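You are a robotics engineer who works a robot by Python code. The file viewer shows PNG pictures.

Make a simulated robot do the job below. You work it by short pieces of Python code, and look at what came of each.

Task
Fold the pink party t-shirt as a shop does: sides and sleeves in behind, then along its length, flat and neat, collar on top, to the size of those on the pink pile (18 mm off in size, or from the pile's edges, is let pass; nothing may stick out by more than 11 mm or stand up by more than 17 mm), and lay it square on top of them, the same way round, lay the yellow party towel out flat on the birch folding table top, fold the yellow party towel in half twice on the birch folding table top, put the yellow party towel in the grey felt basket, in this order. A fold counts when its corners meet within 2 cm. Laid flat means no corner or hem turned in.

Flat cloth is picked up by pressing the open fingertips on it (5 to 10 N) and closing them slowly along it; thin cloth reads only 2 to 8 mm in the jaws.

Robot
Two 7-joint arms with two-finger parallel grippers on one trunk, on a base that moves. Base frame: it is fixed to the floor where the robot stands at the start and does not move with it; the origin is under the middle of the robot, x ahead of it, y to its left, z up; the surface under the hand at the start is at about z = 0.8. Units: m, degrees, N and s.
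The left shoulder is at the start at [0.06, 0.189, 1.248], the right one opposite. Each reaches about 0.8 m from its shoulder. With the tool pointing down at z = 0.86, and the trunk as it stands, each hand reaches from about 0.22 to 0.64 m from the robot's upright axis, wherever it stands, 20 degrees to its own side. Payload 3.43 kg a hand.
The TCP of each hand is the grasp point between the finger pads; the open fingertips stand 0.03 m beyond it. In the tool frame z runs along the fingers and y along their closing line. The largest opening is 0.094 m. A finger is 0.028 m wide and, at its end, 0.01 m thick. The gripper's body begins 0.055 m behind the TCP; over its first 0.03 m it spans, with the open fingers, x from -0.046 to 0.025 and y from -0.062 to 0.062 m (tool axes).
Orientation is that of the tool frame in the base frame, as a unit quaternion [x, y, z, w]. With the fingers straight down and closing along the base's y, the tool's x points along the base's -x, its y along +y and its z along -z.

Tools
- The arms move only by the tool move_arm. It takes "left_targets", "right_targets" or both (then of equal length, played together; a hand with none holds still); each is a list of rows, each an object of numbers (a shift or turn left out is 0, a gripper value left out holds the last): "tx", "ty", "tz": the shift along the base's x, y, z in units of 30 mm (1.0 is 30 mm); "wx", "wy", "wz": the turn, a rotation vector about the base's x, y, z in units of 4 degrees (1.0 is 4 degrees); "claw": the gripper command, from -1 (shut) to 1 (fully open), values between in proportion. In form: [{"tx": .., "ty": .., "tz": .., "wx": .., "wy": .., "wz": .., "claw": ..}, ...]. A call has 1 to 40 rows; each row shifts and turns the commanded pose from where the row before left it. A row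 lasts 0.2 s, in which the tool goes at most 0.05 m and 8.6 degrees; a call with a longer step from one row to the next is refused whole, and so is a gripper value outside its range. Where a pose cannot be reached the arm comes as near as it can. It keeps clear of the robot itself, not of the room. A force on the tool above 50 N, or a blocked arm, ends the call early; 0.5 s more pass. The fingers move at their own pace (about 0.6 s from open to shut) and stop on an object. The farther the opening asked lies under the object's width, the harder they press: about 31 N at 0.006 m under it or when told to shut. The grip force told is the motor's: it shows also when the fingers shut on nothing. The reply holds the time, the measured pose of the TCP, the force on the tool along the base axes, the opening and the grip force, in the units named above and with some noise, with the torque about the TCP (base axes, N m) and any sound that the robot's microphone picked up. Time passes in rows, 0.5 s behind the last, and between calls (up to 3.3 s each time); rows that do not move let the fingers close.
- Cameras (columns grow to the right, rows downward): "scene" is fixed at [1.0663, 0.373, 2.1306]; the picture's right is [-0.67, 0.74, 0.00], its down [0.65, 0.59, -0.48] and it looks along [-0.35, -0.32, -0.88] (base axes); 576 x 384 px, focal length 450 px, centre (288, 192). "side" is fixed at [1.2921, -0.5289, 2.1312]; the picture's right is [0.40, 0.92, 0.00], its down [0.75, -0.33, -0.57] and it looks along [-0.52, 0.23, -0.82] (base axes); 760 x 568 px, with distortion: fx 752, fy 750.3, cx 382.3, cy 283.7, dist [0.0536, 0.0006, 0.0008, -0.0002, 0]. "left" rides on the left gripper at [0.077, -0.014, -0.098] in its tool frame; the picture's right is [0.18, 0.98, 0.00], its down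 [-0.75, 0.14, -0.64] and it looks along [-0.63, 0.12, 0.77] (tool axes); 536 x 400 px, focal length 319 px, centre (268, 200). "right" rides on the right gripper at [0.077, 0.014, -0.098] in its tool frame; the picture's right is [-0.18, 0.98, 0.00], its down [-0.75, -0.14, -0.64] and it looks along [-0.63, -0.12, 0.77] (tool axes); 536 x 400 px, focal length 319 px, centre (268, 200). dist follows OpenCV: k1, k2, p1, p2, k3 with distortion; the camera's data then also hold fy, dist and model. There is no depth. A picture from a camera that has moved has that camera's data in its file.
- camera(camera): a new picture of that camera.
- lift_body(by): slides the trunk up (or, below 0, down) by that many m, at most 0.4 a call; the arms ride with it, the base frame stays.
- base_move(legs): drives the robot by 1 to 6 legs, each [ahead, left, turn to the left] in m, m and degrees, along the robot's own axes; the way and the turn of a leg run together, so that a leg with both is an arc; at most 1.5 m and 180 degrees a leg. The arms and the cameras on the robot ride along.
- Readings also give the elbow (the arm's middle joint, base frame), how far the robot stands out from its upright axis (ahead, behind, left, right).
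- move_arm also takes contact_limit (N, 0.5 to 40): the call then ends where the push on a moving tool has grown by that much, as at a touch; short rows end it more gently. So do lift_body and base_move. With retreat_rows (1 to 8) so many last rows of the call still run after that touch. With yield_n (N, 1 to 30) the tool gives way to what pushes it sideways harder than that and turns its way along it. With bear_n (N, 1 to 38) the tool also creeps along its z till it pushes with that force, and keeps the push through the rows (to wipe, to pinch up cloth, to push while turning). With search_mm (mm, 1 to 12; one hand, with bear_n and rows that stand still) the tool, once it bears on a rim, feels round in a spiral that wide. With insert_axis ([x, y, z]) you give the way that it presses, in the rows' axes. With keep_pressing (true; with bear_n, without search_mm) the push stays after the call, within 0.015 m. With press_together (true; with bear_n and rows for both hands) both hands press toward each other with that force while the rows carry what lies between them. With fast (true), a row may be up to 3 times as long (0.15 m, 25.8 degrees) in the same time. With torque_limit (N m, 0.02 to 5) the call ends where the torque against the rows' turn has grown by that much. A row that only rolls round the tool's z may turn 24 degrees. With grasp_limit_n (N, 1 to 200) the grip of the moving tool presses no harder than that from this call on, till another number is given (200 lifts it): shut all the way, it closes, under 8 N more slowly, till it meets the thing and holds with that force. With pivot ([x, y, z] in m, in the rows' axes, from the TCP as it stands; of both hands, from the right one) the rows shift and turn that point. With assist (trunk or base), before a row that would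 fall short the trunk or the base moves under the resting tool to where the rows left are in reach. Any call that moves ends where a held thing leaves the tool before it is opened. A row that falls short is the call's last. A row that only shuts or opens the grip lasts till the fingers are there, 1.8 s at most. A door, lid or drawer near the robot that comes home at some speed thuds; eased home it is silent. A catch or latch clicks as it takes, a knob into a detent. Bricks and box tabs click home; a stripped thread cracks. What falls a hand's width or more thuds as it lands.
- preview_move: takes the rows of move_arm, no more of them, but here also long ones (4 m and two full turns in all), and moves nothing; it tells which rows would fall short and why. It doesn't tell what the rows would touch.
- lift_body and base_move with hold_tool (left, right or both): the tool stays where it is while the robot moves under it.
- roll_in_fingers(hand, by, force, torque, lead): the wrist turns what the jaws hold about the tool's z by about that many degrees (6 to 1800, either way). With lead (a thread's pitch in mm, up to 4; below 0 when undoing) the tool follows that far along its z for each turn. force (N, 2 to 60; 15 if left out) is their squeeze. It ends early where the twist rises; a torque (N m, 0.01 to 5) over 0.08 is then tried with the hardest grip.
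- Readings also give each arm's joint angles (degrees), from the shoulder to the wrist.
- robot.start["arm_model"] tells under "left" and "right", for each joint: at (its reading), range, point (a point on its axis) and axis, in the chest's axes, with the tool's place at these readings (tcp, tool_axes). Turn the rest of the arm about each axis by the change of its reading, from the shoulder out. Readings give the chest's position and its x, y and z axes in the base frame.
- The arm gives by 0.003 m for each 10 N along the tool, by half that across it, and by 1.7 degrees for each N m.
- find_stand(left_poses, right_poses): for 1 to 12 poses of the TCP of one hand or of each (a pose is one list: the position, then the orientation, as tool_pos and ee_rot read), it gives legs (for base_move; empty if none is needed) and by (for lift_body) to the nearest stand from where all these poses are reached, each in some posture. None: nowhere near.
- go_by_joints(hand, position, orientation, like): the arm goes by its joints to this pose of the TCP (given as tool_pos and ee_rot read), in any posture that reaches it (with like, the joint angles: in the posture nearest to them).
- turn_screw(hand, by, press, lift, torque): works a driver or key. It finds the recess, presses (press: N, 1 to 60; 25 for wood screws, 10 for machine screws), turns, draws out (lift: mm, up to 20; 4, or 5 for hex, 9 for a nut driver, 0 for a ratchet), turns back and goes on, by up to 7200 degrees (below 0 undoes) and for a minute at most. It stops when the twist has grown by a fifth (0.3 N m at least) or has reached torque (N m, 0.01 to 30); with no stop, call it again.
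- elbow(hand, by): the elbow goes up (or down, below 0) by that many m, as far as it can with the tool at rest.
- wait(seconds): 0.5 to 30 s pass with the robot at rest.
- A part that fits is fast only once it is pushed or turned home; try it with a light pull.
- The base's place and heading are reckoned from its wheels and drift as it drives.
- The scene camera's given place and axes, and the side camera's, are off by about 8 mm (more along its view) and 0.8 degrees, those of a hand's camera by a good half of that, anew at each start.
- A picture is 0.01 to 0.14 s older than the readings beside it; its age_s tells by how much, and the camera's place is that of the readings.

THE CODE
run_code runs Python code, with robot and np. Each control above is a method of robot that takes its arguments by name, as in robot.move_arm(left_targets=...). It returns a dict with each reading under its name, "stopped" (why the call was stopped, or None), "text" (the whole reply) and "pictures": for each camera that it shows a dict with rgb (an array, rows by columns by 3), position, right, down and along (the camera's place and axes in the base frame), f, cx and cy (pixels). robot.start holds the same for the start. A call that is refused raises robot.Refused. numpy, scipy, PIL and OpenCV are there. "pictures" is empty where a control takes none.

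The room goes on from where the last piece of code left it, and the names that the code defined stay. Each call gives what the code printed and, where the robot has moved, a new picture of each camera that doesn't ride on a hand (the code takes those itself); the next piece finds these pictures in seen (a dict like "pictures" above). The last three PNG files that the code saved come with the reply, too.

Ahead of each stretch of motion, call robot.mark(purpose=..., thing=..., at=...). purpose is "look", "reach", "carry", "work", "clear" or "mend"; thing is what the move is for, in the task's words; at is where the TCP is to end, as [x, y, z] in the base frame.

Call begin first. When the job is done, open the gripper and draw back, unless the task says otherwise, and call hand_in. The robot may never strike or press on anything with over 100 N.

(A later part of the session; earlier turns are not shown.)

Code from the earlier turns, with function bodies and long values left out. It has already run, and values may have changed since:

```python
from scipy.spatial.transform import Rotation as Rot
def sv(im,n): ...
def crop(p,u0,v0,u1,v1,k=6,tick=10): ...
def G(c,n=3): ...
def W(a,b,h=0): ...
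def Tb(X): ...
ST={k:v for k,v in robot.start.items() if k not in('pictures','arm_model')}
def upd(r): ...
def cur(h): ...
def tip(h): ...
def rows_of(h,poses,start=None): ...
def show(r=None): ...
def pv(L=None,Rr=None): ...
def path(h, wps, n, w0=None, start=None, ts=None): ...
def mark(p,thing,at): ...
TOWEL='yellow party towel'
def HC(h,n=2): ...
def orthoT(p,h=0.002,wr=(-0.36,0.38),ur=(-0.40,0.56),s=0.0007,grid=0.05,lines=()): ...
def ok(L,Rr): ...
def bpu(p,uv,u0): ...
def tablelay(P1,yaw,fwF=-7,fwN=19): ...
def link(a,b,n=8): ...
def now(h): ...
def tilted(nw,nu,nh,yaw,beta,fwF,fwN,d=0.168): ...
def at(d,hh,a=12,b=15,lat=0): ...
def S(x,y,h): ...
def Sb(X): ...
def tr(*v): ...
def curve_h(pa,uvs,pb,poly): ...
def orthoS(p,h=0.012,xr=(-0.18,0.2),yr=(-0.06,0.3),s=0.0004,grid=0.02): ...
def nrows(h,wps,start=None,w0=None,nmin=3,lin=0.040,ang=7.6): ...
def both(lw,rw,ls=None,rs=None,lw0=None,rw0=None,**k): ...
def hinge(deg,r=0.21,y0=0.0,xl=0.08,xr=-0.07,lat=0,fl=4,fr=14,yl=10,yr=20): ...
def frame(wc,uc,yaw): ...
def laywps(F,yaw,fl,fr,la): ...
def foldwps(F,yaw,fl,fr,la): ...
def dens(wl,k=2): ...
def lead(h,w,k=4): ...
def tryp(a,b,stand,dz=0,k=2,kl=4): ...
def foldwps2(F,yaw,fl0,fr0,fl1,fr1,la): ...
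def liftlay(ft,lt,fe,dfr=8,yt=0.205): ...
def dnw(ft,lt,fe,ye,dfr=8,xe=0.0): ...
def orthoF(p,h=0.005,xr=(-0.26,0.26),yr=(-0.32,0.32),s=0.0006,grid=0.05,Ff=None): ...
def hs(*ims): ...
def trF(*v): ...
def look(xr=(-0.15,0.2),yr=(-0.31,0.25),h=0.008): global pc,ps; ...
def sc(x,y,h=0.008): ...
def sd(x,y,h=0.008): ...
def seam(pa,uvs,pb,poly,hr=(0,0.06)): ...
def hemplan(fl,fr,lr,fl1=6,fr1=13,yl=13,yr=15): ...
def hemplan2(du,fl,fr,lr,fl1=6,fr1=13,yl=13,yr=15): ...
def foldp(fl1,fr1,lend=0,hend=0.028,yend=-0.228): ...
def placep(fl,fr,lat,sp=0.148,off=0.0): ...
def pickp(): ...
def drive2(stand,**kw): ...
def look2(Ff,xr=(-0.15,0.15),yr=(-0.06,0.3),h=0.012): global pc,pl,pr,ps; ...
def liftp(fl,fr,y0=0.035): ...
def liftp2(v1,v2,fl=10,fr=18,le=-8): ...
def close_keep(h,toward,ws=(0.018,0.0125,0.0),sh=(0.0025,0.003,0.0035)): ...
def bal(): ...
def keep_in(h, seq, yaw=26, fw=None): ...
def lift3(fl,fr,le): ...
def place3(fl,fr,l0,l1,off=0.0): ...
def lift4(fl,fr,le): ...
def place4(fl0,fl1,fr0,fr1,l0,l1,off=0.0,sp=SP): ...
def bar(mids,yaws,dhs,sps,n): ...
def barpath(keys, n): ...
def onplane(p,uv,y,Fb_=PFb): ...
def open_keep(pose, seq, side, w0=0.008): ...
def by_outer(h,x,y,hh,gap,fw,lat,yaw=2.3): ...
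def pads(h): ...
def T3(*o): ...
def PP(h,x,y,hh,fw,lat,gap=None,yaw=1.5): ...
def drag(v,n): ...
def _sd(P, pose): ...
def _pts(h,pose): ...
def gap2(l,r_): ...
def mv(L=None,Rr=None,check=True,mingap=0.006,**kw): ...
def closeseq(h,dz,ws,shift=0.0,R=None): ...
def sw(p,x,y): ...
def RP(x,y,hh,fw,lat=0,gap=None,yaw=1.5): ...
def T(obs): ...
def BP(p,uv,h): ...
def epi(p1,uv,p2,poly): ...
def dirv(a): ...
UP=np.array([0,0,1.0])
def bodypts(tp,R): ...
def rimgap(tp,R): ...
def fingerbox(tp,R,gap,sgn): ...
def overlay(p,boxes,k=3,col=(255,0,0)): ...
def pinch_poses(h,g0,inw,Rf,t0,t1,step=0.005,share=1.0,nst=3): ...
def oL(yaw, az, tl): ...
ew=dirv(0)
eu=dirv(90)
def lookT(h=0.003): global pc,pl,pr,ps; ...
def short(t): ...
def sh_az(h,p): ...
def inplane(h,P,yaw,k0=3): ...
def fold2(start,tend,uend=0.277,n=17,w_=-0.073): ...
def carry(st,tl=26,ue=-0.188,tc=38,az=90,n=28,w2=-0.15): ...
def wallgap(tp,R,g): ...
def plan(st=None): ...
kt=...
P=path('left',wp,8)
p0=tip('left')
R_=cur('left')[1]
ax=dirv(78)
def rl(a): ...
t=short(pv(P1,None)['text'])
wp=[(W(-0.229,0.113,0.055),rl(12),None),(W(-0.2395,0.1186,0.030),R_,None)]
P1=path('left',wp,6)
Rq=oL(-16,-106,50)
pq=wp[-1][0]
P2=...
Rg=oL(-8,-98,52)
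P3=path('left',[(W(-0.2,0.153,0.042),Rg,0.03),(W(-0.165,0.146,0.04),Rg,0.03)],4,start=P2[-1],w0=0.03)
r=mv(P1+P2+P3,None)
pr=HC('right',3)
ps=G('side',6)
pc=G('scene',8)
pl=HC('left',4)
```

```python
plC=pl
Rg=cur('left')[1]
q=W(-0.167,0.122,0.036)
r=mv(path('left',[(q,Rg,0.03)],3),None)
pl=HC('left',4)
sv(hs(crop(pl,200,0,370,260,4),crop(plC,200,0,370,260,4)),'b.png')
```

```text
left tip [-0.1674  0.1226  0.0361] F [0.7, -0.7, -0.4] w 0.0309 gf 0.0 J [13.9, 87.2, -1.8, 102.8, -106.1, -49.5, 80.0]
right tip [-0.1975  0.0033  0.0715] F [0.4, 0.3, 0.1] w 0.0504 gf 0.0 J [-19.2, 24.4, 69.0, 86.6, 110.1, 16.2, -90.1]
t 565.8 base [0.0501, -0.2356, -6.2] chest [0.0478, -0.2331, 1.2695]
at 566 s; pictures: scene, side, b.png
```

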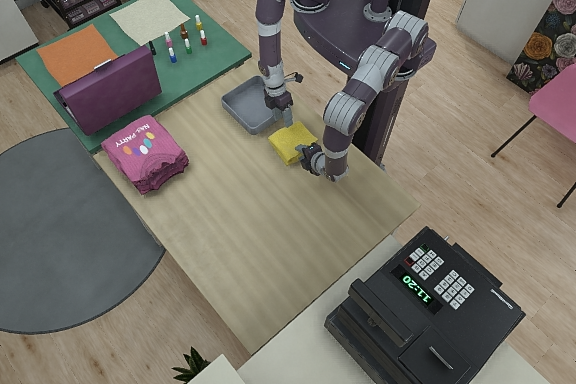

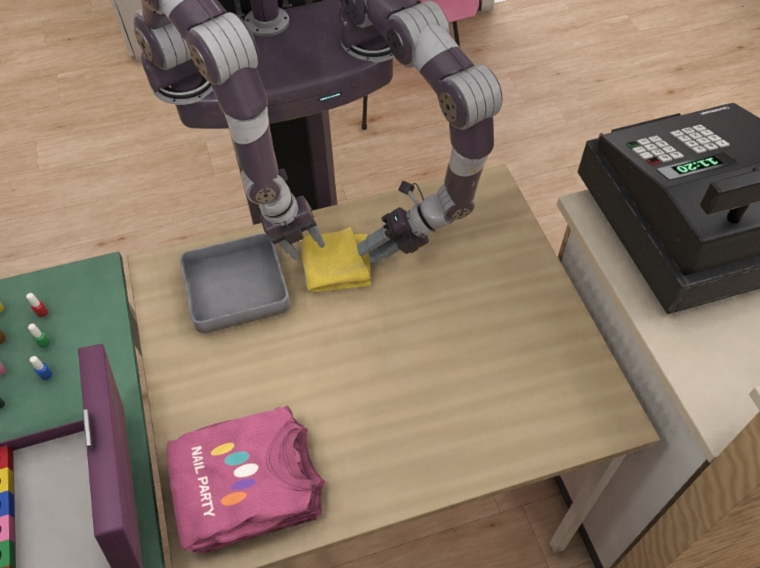

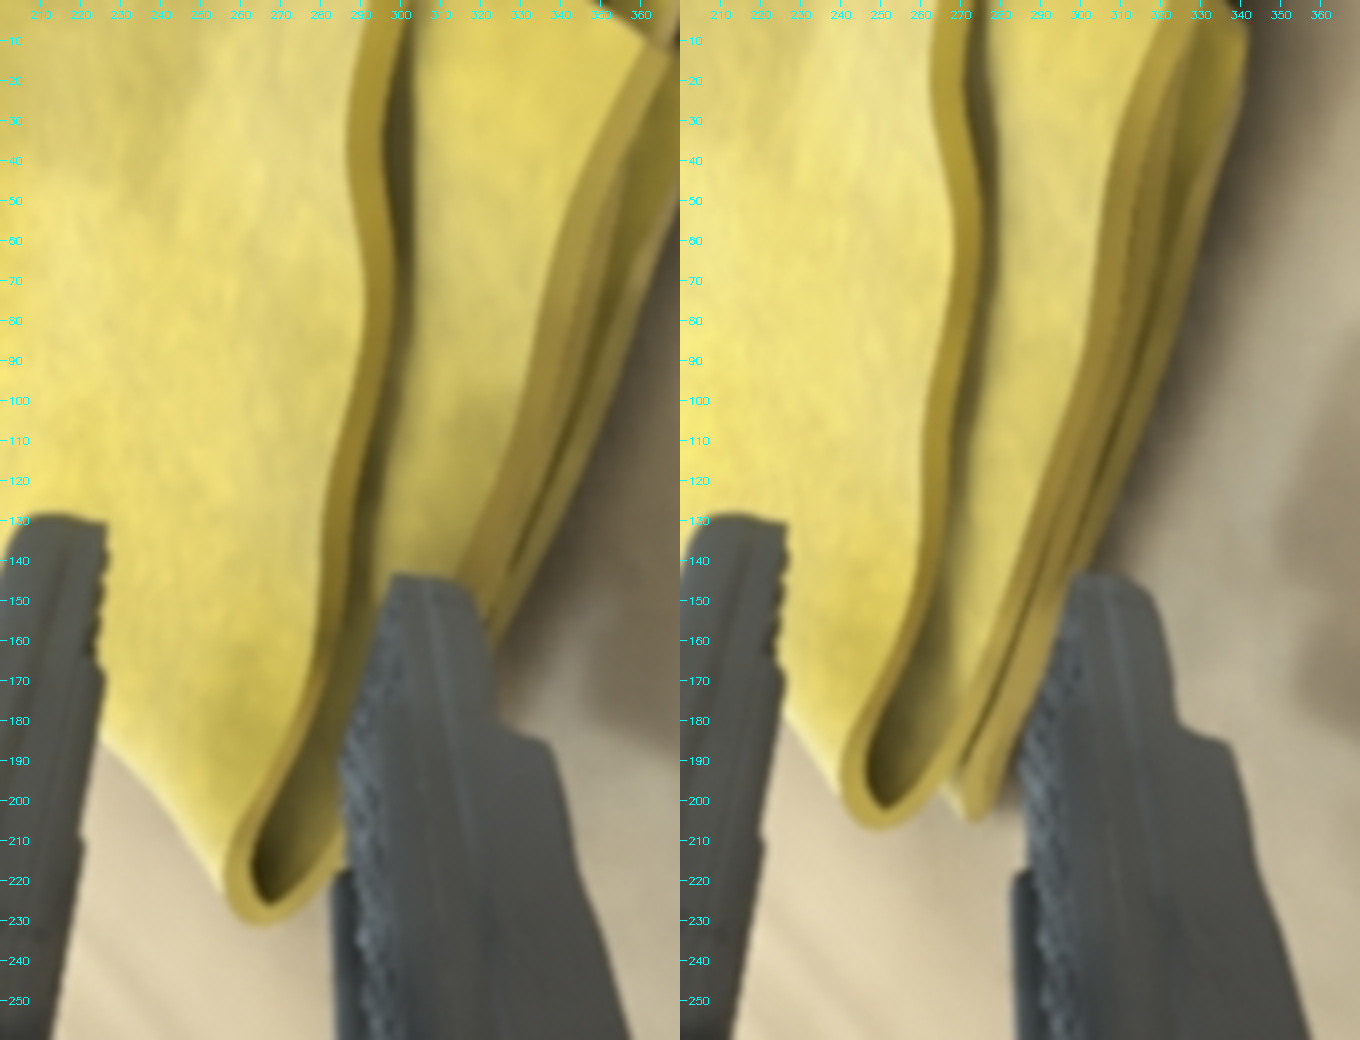

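```python
o=np.array([-5,7])
def TT(a,b): return T([(pl,tuple(np.array(a)+o)),(plC,tuple(np.array(b)+o))])
print('apex',TT((267,226),(251,202)),TT((295,72),(272,58)),TT((291,33),(267,15)))
hemC=[tuple(np.array(a)+o) for a in [(272,58),(270,80),(265,100),(263.5,120),(262.5,140),(259,158),(250,177),(243,192)]]
for uv in [(287,115),(284,135),(282,160),(277,180),(268,197)]: print('top',epi(pl,tuple(np.array(uv)+o),plC,hemC))
l3=[tuple(np.array(a)+o) for a in [(307,50),(303,85),(298,105),(290,127),(281,155),(268,185)]]
for uv in [(334,80),(328,108),(319,132)]: print('l3',epi(pl,tuple(np.array(uv)+o),plC,l3))
print([np.round([Tb(x) for x in fingerbox(tip('left'),cur('left')[1],0.031,s)[:4]],4) for s in (1,)])
```

```text
apex (array([-0.1104,  0.1133,  0.0199]), [0.0002, 0.0002]) (array([-0.1993,  0.1049,  0.0061]), [0.0004, 0.0004]) (array([-0.2203,  0.1178,  0.0228]), [0.0009, 0.0009])
top (array([-0.1803,  0.1113,  0.0134]), 0.0001)
top (array([-0.1691,  0.1111,  0.0135]), 0.0001)
top (array([-0.1561,  0.1144,  0.0157]), 0.0001)
top (array([-0.1413,  0.1113,  0.0147]), 0.0001)
top (array([-0.1286,  0.1086,  0.0178]), 0.0001)
l3 (array([-0.2027,  0.1316,  0.0063]), 0.0001)
l3 (array([-0.1885,  0.1288,  0.0033]), 0.0001)
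l3 (array([-0.1733,  0.1236,  0.0005]), 0.0001)
[array([[-0.1522,  0.13  ,  0.0237],
       [-0.1799,  0.1339,  0.0239],
       [-0.1791,  0.14  ,  0.0159],
       [-0.1514,  0.136 ,  0.0158]])]
at 566 s; pictures: none, as the robot has not moved
```

```python
p0=tip('left'); d=dirv(-98)
P=[(p0+d*0.008-UP*0.002,Rg,None),(p0+d*0.014-UP*0.0045,Rg,None),(p0+d*0.021-UP*0.005,Rg,None),(p0+d*0.028-UP*0.0045,Rg,None)]
r=mv(P,None)
pl=HC('left',4); pr=HC('right',3)
sv(hs(crop(pl,190,0,390,270,4),crop(pr,340,0,536,200,4)),'b.png')
```

```text
left tip [-0.1715  0.0943  0.0316] F [0.9, -0.3, -0.3] w 0.0309 gf 0.1 J [8.9, 87.5, -0.4, 103.2, -99.6, -49.9, 77.3]
right tip [-0.1975  0.0032  0.0715] F [-0.1, 0.3, 0.1] w 0.0504 gf 0.0 J [-19.2, 24.4, 69.0, 86.6, 110.1, 16.2, -90.1]
t 567.0 base [0.0502, -0.2356, -6.2] chest [0.0477, -0.2333, 1.2695]
at 567 s; pictures: scene, side, b.png
```

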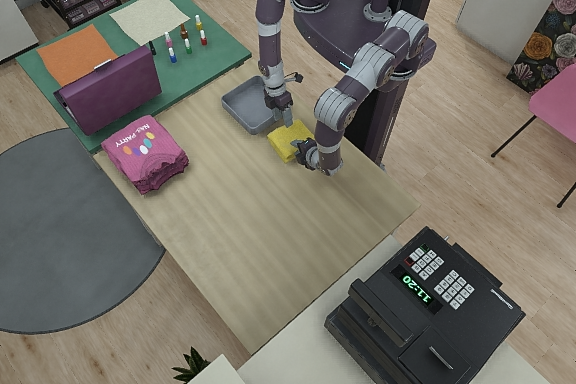

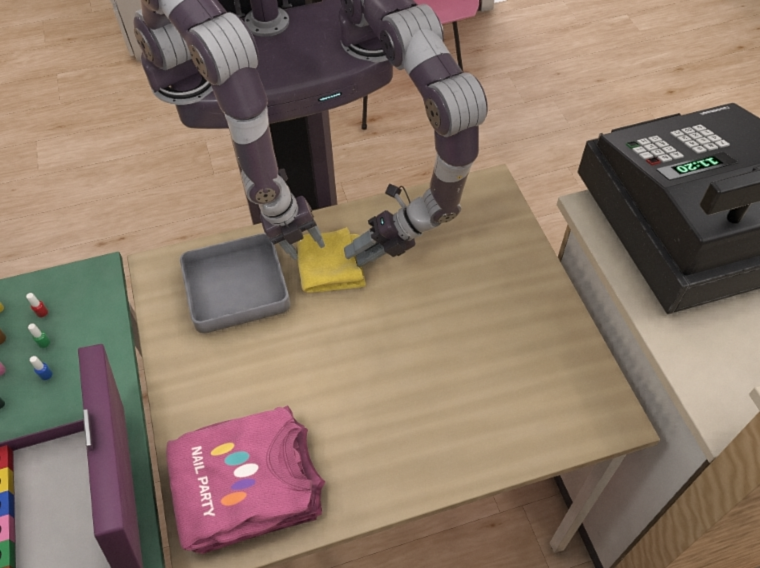

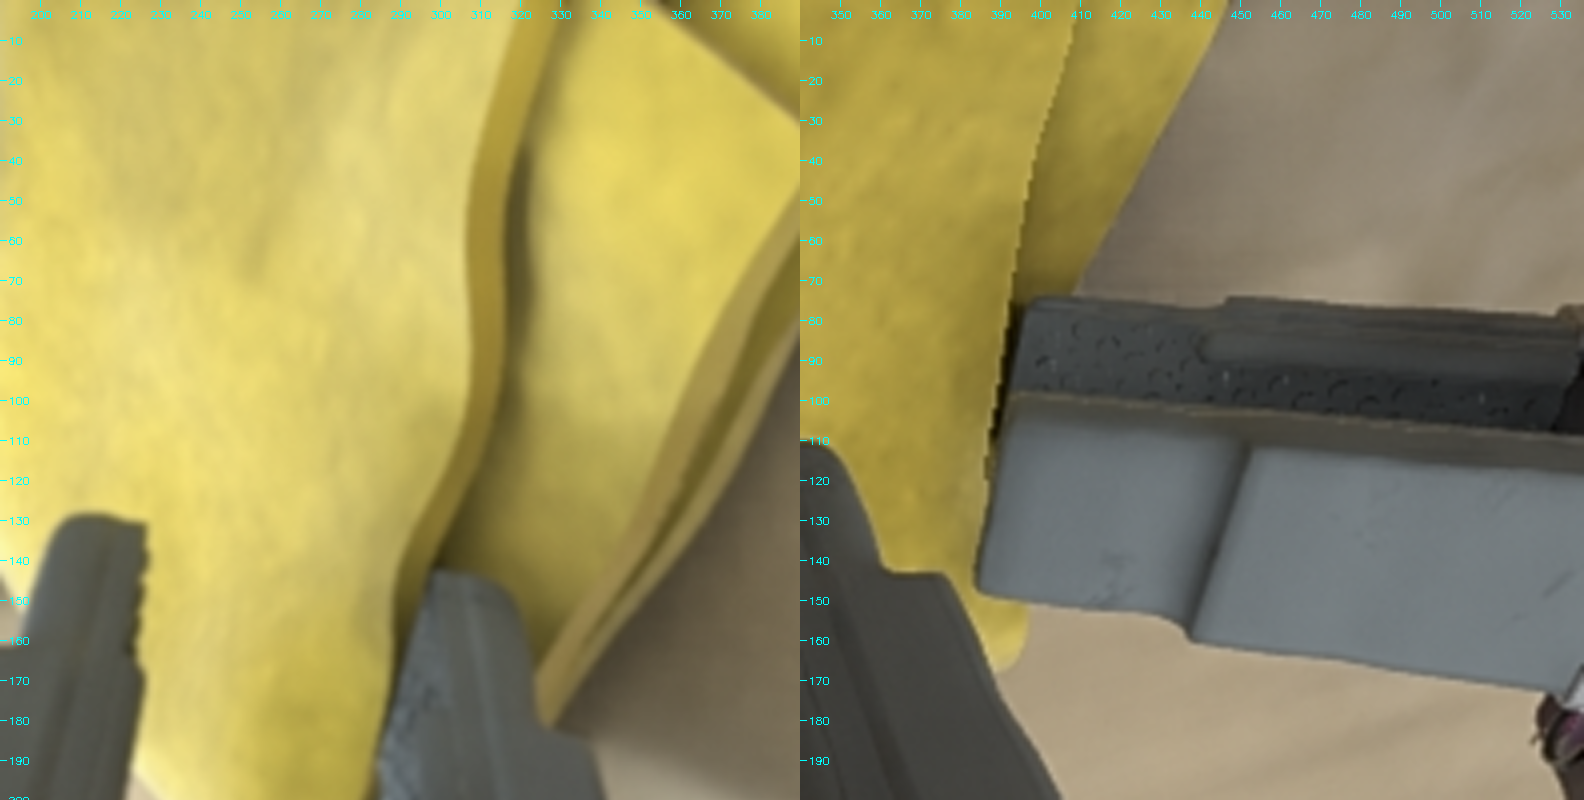

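```python
ps=G('side',6); pc=G('scene',8)
sv(hs(orthoT(ps,0.015,**kt),orthoT(pc,0.015,**kt)),'a.png'); sv(crop(pl,130,0,536,270,3),'b.png')
print([BP(pr,uv,0.02) for uv in [(408,10),(397,50),(390,100),(395,162)]],[BP(pr,uv,0.009) for uv in [(444,8),(420,50)]])
print([BP(pl,tuple(np.array(uv)+o),0.014) for uv in [(352,0),(388,30)]])
```

```text
[array([-0.2235,  0.1057,  0.02  ]), array([-0.2037,  0.1004,  0.02  ]), array([-0.1733,  0.0976,  0.02  ]), array([-0.1213,  0.1049,  0.02  ])] [array([-0.2157,  0.1382,  0.009 ]), array([-0.195 ,  0.1246,  0.009 ])]
[array([-0.2382,  0.1144,  0.014 ]), array([-0.2312,  0.1321,  0.014 ])]
at 567 s; pictures: a.png, b.png
```

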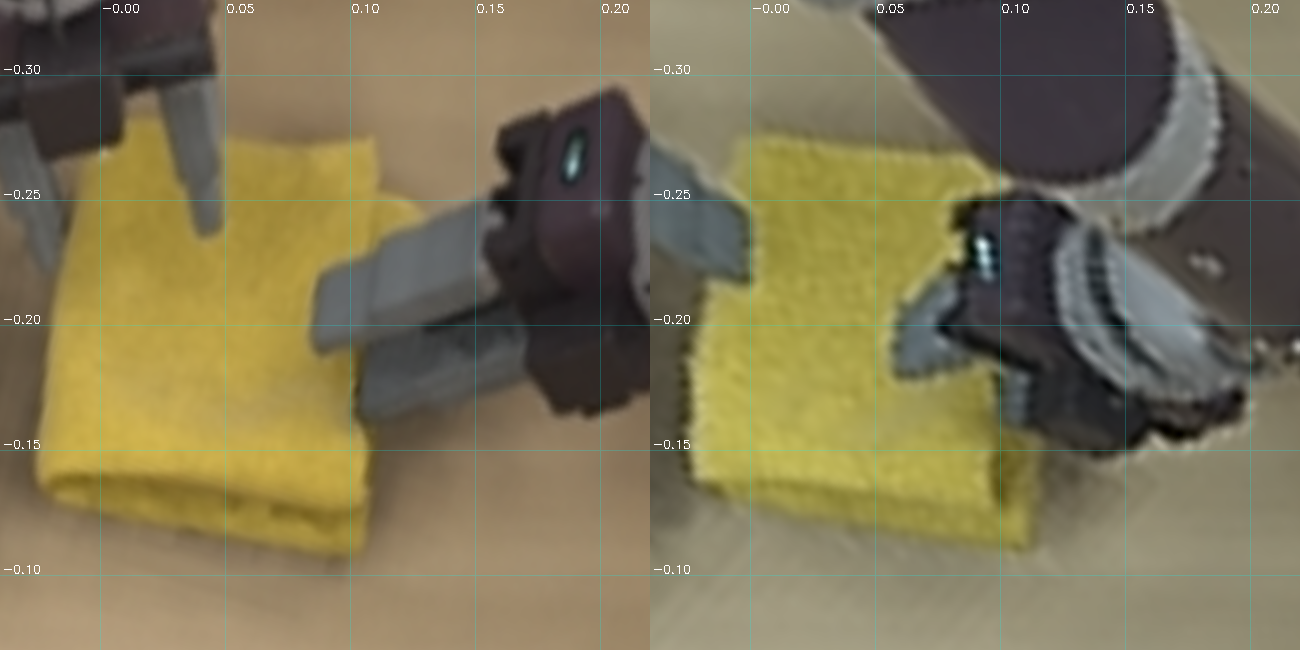

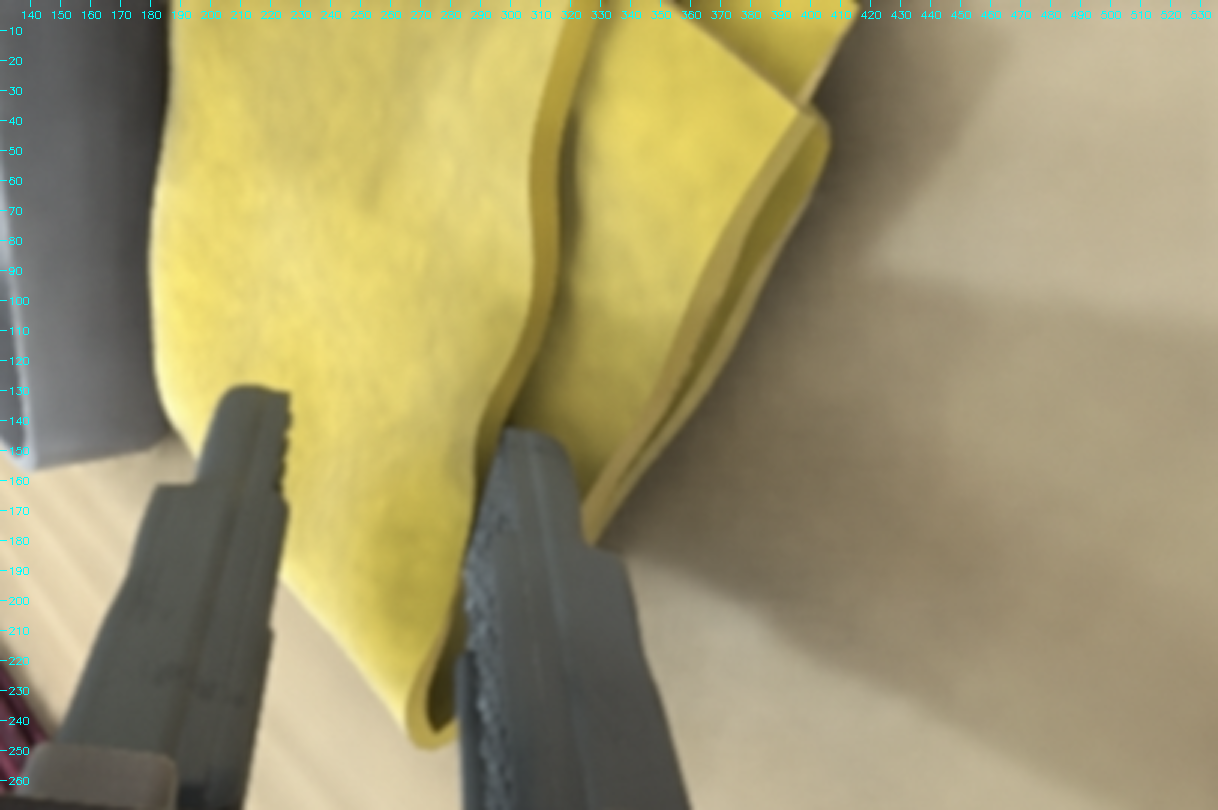

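```python
Rpin=oL(-16,-106,50)
def lowedge(tp,R,g):
    B=np.vstack([fingerbox(tp,R,g,s)[:4] for s in (1,-1)]); i=np.argsort(B[:,2])[:2]; return B[i].mean(0)
off_=lowedge(np.zeros(3),Rpin,0.014)
pinC=W(-0.217,0.1245,0.0115); pinT=pinC-off_
p0=tip('left')
lw=[(p0+eu*0.012+UP*0.006,Rg,0.028),(W(-0.195,0.122,0.04),Rpin,0.016),(pinT+UP*0.01,Rpin,0.014)]
PV=W(-0.132,-0.02,0)
def stroke_pose(a,h,c0=(-0.192,0.066),yaw0=83,tl=20):
    Rz=Rot.from_euler('z',a,degrees=True); p=PV+Rz.apply(W(c0[0],c0[1],0)-PV)
    return (p+UP*h,Rz*oL(yaw0,yaw0,tl),0.058)
rw=[(W(-0.196,0.035,0.07),oL(50,88,18),0.058),stroke_pose(0,0.034)]
L,Rr=both(lw,rw,lin=0.03)
S=[stroke_pose(0,0.016)]+[stroke_pose(-a,0.016) for a in np.linspace(0,14,7)[1:]]
LL=L+[(pinT,Rpin,None)]*len(S)
print(len(L),short(ok(LL,Rr+S)[1]),np.round([gap2(a,b) for a,b in zip(LL,Rr+S)],3))
print(np.round(Tb(pinT),4),[np.round(Tb(s[0]),3) for s in S[::3]],np.round(lowedge(np.zeros(3),S[0][1],0.058),4))
```

```text
17 every row is in reach [0.087 0.088 0.086 0.085 0.082 0.081 0.079 0.079 0.078 0.076 0.072 0.069
 0.063 0.057 0.051 0.047 0.044 0.038 0.035 0.031 0.027 0.023 0.02  0.017]
[-0.22    0.114   0.0245] [array([-0.192,  0.066,  0.016]), array([-0.181,  0.073,  0.016]), array([-0.169,  0.078,  0.016])] [ 0.03   -0.0207 -0.0048]
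at 567 s; pictures: scene, side
```

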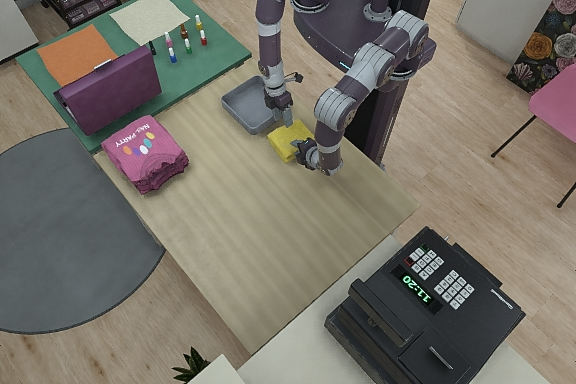

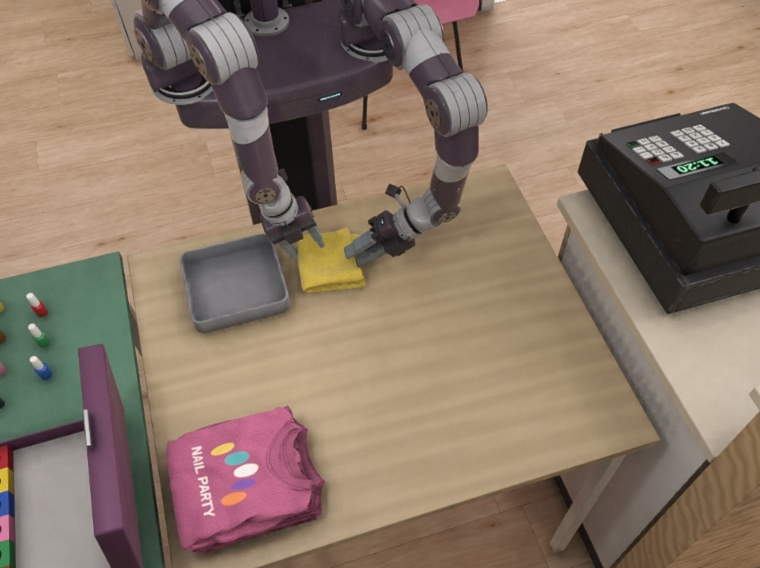

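```python
mark('mend',TOWEL,S[0][0])
r=mv(L,Rr)
p=tip('left')
r=upd(robot.move_arm(left_targets=rows_of('left',[(p-UP*0.003*i,Rpin,None) for i in range(1,6)]),contact_limit=6)); show(r); print(r['stopped'])
pl=HC('left',3); pr=HC('right',3)
sv(hs(crop(pl,100,20,420,270,3),crop(pr,100,20,420,270,3)),'b.png')
```

```text
left tip [-0.2197  0.115   0.0342] F [0.8, -0.7, -0.5] w 0.014 gf 0.1 J [11.6, 82.7, 6.1, 106.1, -104.5, -44.2, 70.6]
right tip [-0.192   0.0663  0.0336] F [0.2, 0.5, 0.8] w 0.0564 gf 0.1 J [-29.4, 24.6, 89.2, 57.2, 101.0, 15.9, -152.8]
t 571.0 base [0.0502, -0.2356, -6.2] chest [0.0481, -0.2323, 1.2704]
left tip [-0.2199  0.1144  0.02  ] F [-0.4, 0.0, 1.6] w 0.0139 gf 0.1 J [11.6, 85.5, 5.9, 103.2, -105.0, -44.5, 71.3]
right tip [-0.1921  0.0664  0.0339] F [0.6, 0.7, 0.8] w 0.0564 gf 0.1 J [-29.4, 24.6, 89.2, 57.2, 101.0, 15.9, -152.8]
t 572.4 base [0.0501, -0.2356, -6.2] chest [0.0477, -0.2323, 1.2704]
None
at 572 s; pictures: scene, side, b.png
```

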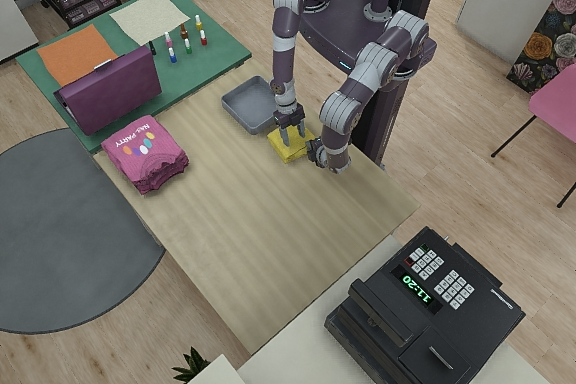

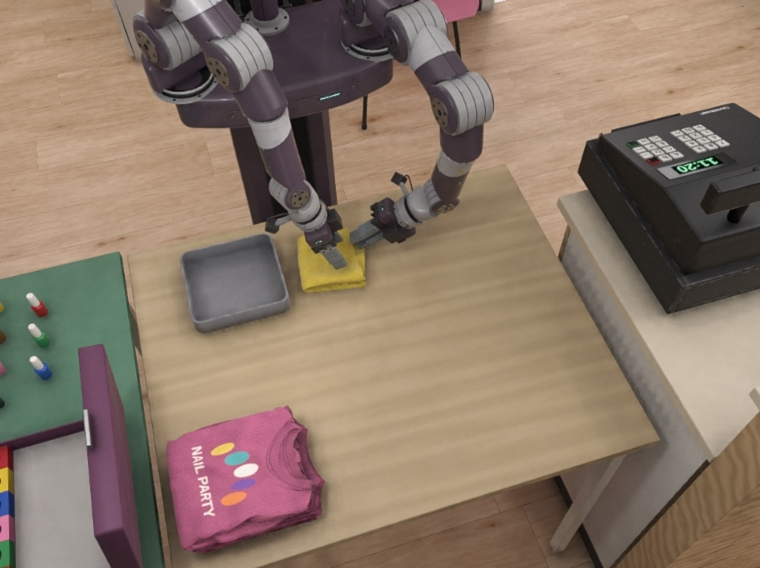

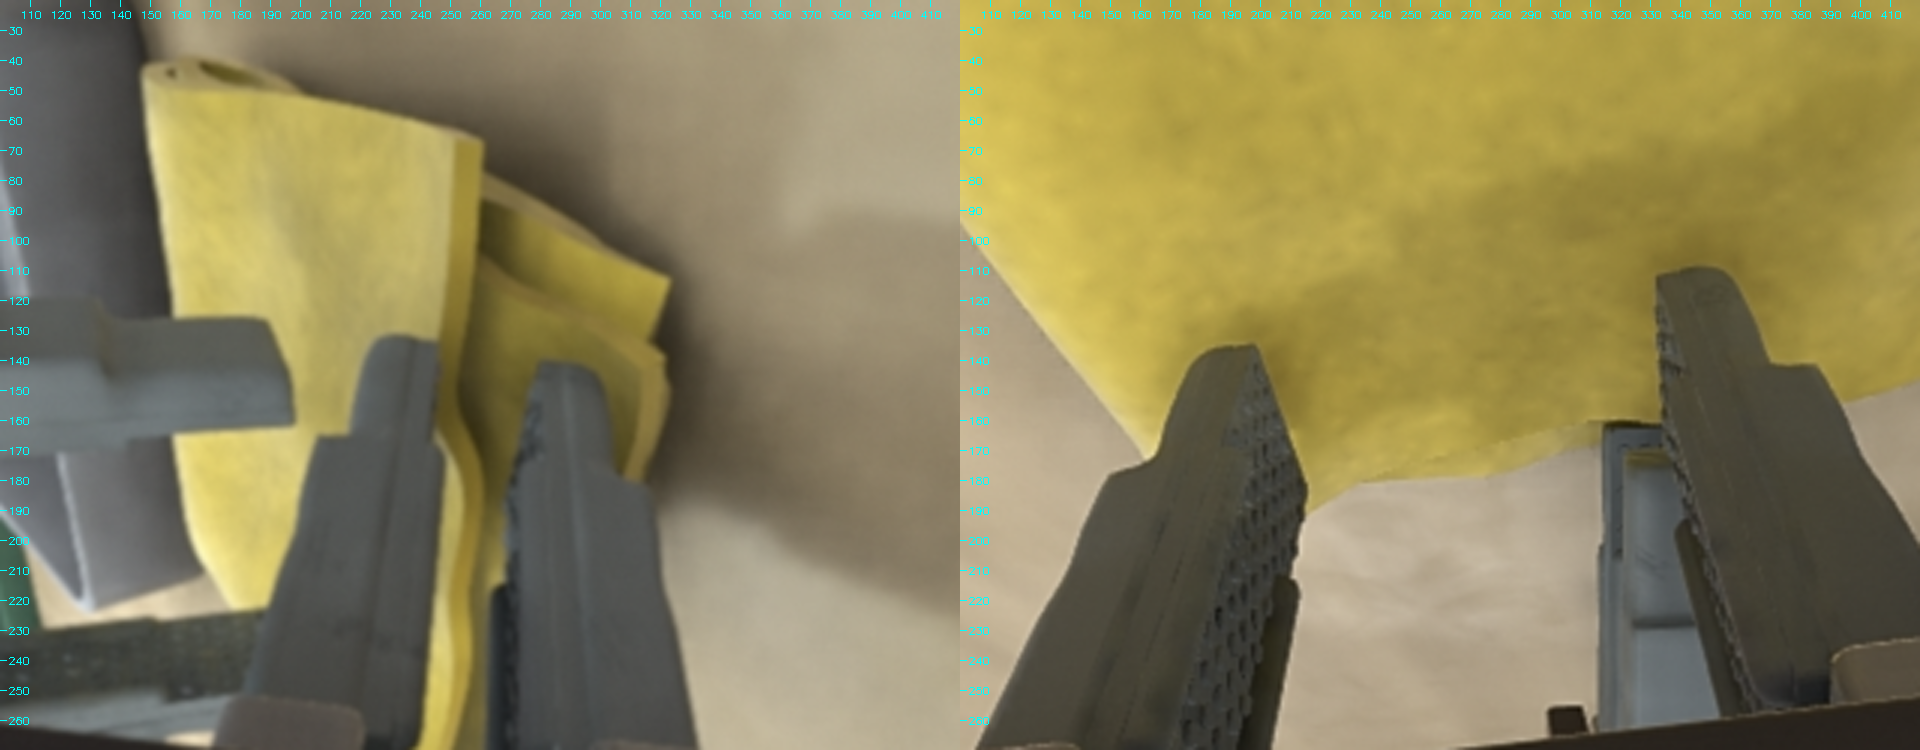

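```python
p=tip('left')
Rr=[stroke_pose(0,h_) for h_ in (0.025,0.018,0.0145,0.0145)]
L=[(p-UP*d_,Rpin,None) for d_ in (0.001,0.002,0.002,0.002)]
r=mv(L,Rr)
f=ST['right_force'][2]-0.8; print('right press',f)
hS=0.0145+(-0.0012 if f<0.8 else (0.001 if f>3.5 else 0))
S=[stroke_pose(-a,hS) for a in (0,1.5,4,6.5,9,11,12.5)]
r=mv(None,S); print(r['stopped'])
pl=HC('left',3); pr=HC('right',3); ps=G('side',4); pc=G('scene',6)
sv(hs(crop(pl,100,20,420,270,3),crop(pr,100,20,420,270,3)),'b.png'); sv(hs(orthoT(ps,0.015,**kt),orthoT(pc,0.015,**kt)),'a.png')
```

```text
left tip [-0.22    0.1149  0.0182] F [-0.5, -0.1, 2.9] w 0.0134 gf 0.2 J [11.6, 85.9, 5.7, 102.7, -106.0, -44.6, 71.9]
right tip [-0.1924  0.066   0.0147] F [1.0, 0.2, 3.8] w 0.0563 gf 0.1 J [-29.1, 28.9, 91.2, 51.0, 101.9, 16.3, -154.5]
t 573.2 base [0.0502, -0.2356, -6.3] chest [0.0476, -0.2325, 1.2705]
right press 3.0
left tip [-0.2198  0.1151  0.0182] F [0.5, 0.3, 3.0] w 0.0137 gf 0.0 J [11.6, 86.2, 5.6, 102.3, -106.0, -44.5, 72.0]
right tip [-0.1732  0.0766  0.0148] F [-1.9, -1.0, 3.9] w 0.0563 gf 0.0 J [-31.3, 30.7, 90.1, 48.9, 113.7, 13.8, -151.2]
t 574.9 base [0.0501, -0.2356, -6.2] chest [0.0471, -0.2327, 1.272]
None
at 575 s; pictures: scene, side, b.png, a.png
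```

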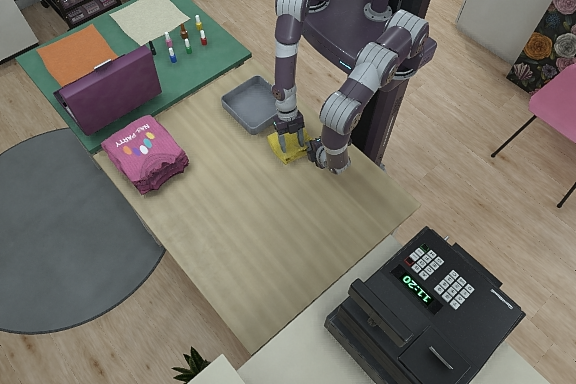

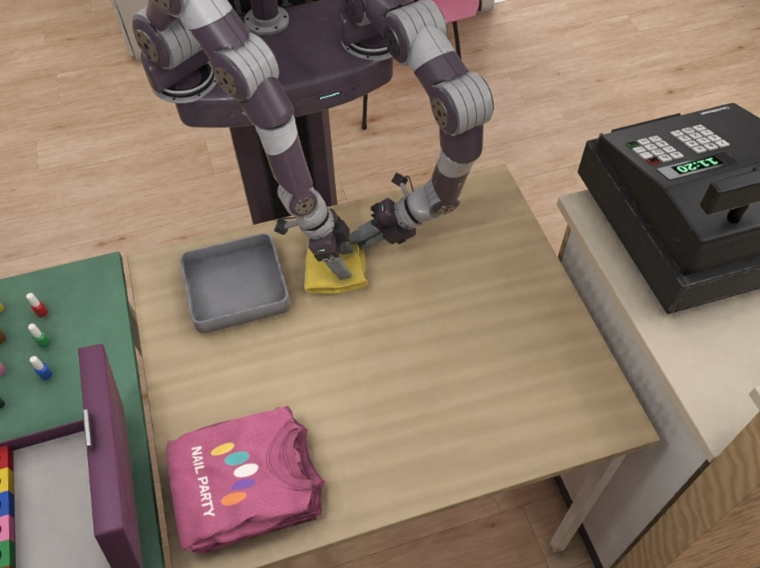

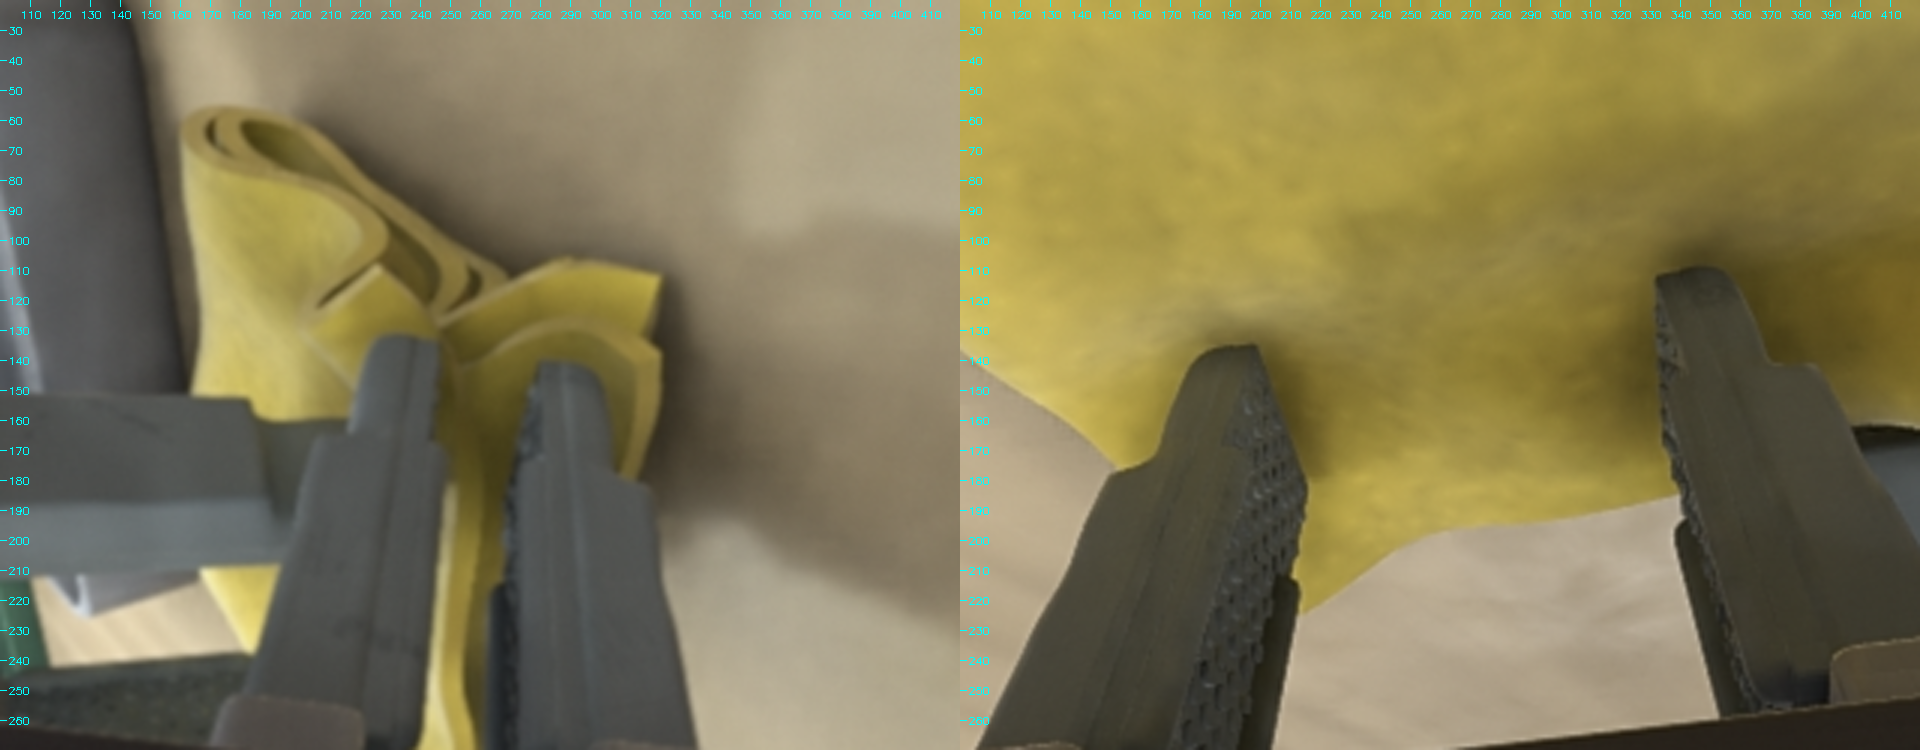

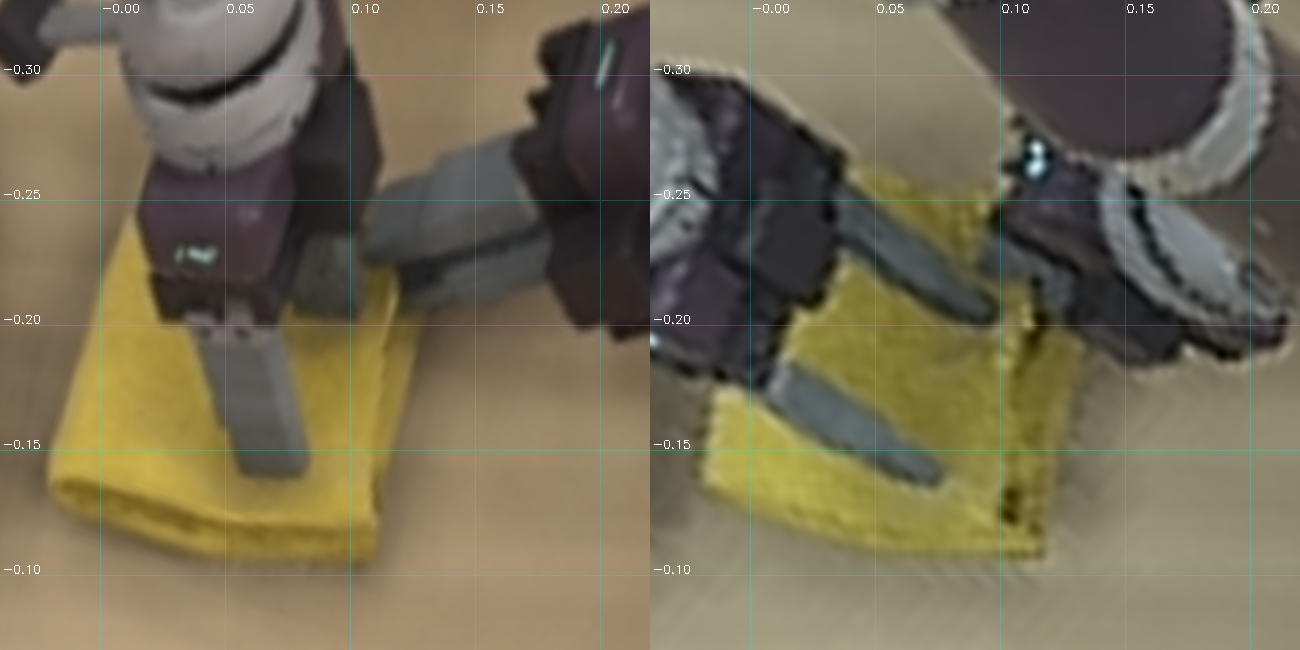

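```python
pR=tip('right'); RR_=cur('right')[1]; pL=tip('left')
Rr=path('right',[(pR+UP*0.015,RR_,None),(pR+UP*0.045-eu*0.035-ew*0.01,RR_,None)],5)
L=path('left',[(pL+UP*0.004+eu*0.001,Rpin,None),(pL+UP*0.016+eu*0.03,Rpin,0.03)],5)
r=mv(L,Rr); print(r['stopped'])
pl=HC('left',3); pr=HC('right',3); ps=G('side',6); pc=G('scene',8)
sv(hs(crop(pl,100,20,420,270,3),crop(pr,130,20,470,270,3)),'b.png'); sv(hs(orthoT(ps,0.015,**kt),orthoT(pc,0.015,**kt)),'a.png')
```

```text
left tip [-0.2199  0.1447  0.0334] F [0.1, 0.0, -0.4] w 0.0305 gf 0.0 J [17.5, 83.7, 5.0, 104.3, -113.3, -43.8, 74.3]
right tip [-0.1815  0.042   0.059 ] F [0.3, 0.7, 0.8] w 0.0564 gf 0.1 J [-25.7, 13.6, 95.4, 61.2, 109.3, 14.9, -152.2]
t 576.7 base [0.0502, -0.2356, -6.2] chest [0.0478, -0.2327, 1.2721]
None
at 577 s; pictures: scene, side, b.png, a.png
```

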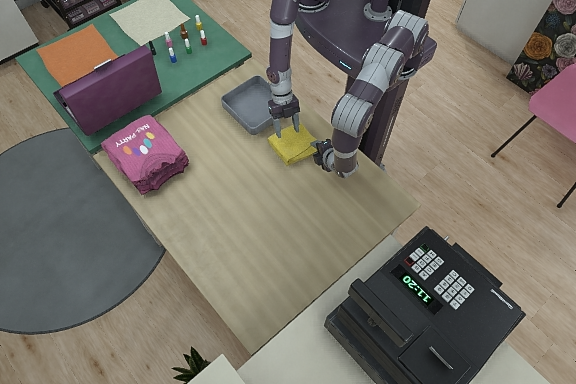

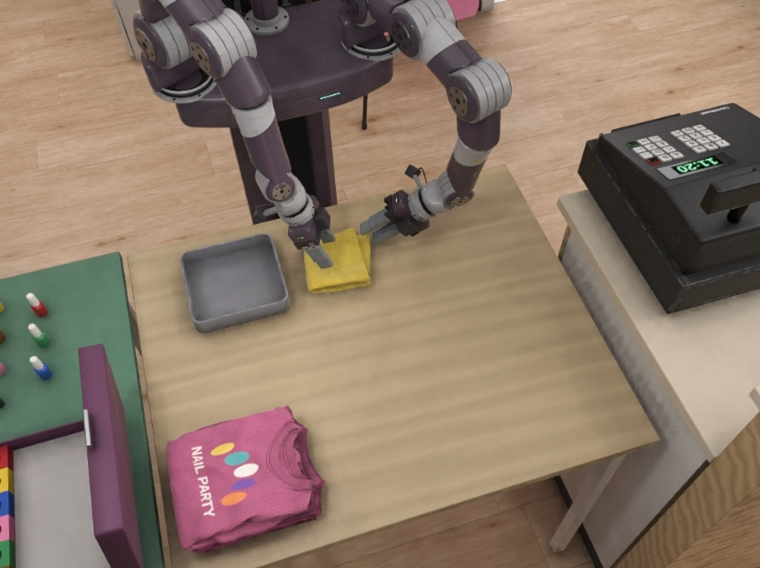

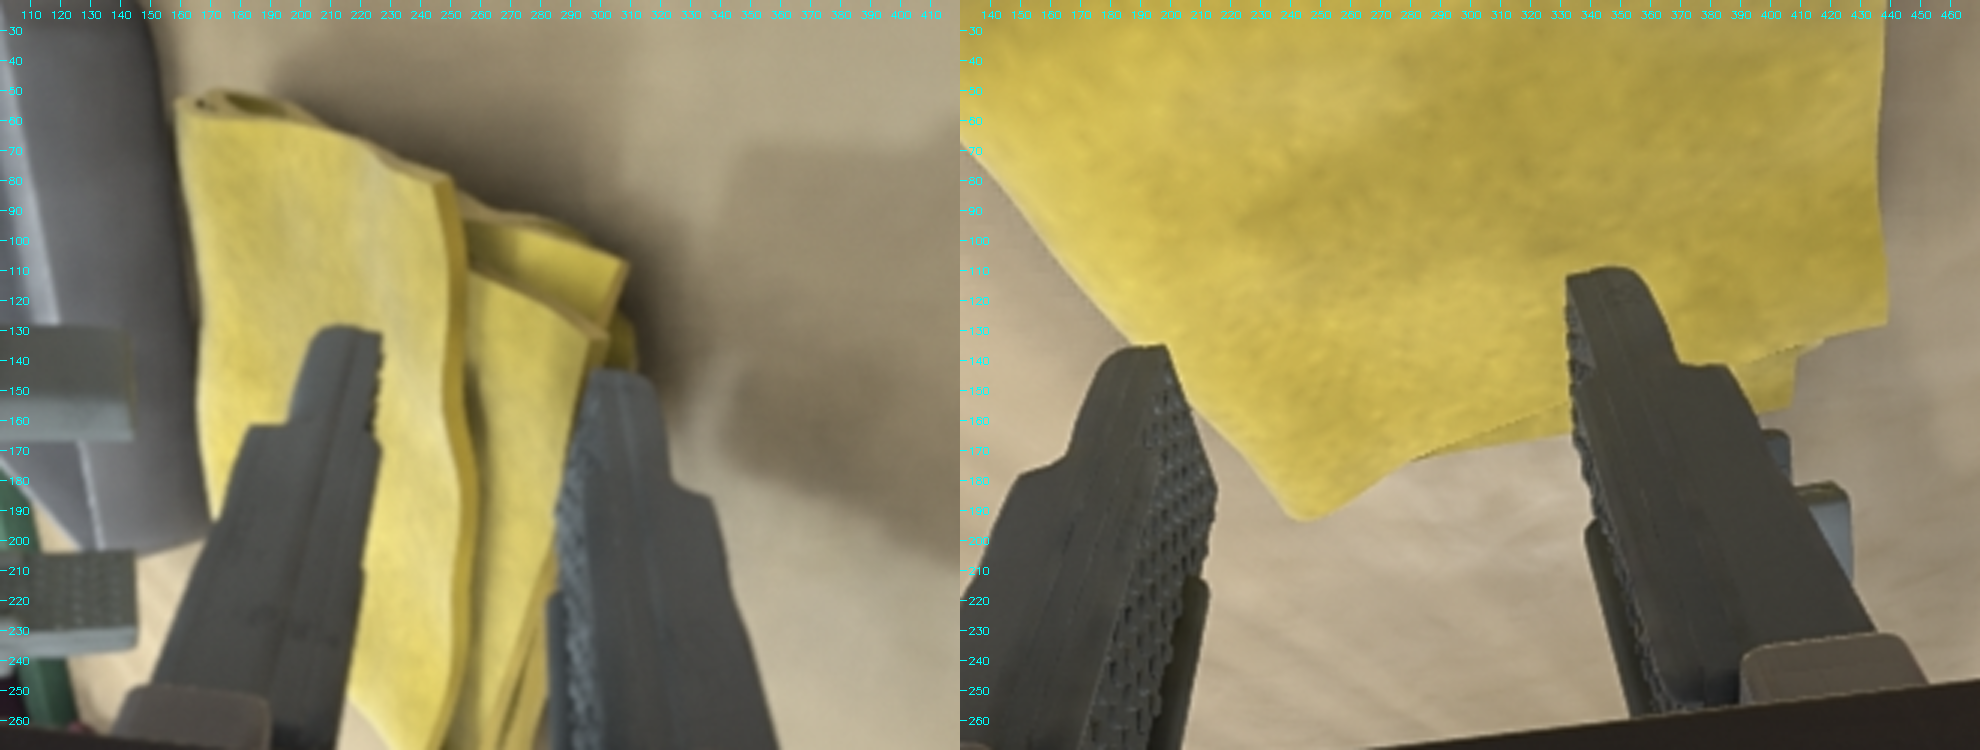

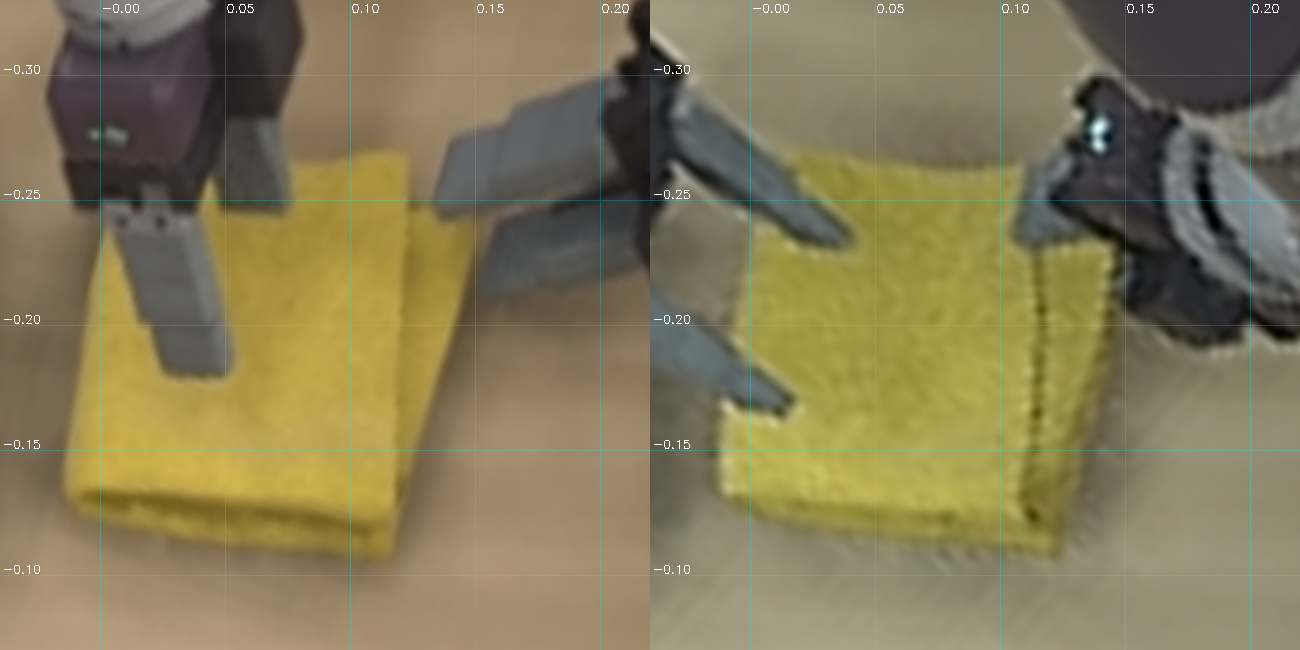

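```python
print('c4',BP(pl,(247-5,80+7),0.025),BP(pr,(438,127),0.02),'hem',BP(pr,(370,142),0.02),BP(pr,(290,170),0.018),BP(pr,(243,192),0.02),'c3',BP(pr,(407,156),0.012))
TL=60; RH=oL(0,-90,TL)
def ctr(w_,u_,h_,g,R=RH):   # centre tip for a given lower pad tip
    y=R.apply([0,1,0]); y*=np.sign(y[2]); return W(w_,u_,h_)+y*g/2
wp=[(ctr(-0.255,0.158,0.026,0.03),oL(-8,-98,55),0.03),(ctr(-0.268,0.135,0.016,0.03),RH,0.03),(ctr(-0.268,0.118,0.0145,0.03),RH,0.03),(ctr(-0.268,0.100,0.0155,0.03),RH,0.03)]
P=path('left',wp,10)
S=[(ctr(-0.268,0.100,0.026,0.014),RH,0.014)]+[(ctr(w_,0.098,0.025,0.014),RH,None) for w_ in np.linspace(-0.255,-0.135,8)]
print(short(pv(P+S,None)['text']),np.round([gap2(a,(tip('right'),cur('right')[1])) for a in P+S],3))
```

```text
c4 [-0.251   0.1226  0.025 ] [-0.259   0.1274  0.02  ] hem [-0.2188  0.1172  0.02  ] [-0.1606  0.1178  0.018 ] [-0.1178  0.1206  0.02  ] c3 [-0.2376  0.1612  0.012 ]
every row is in reach [0.087 0.087 0.086 0.086 0.087 0.088 0.085 0.079 0.072 0.065 0.068 0.066
 0.066 0.066 0.066 0.069 0.075 0.077 0.081]
at 577 s; pictures: scene, side
```

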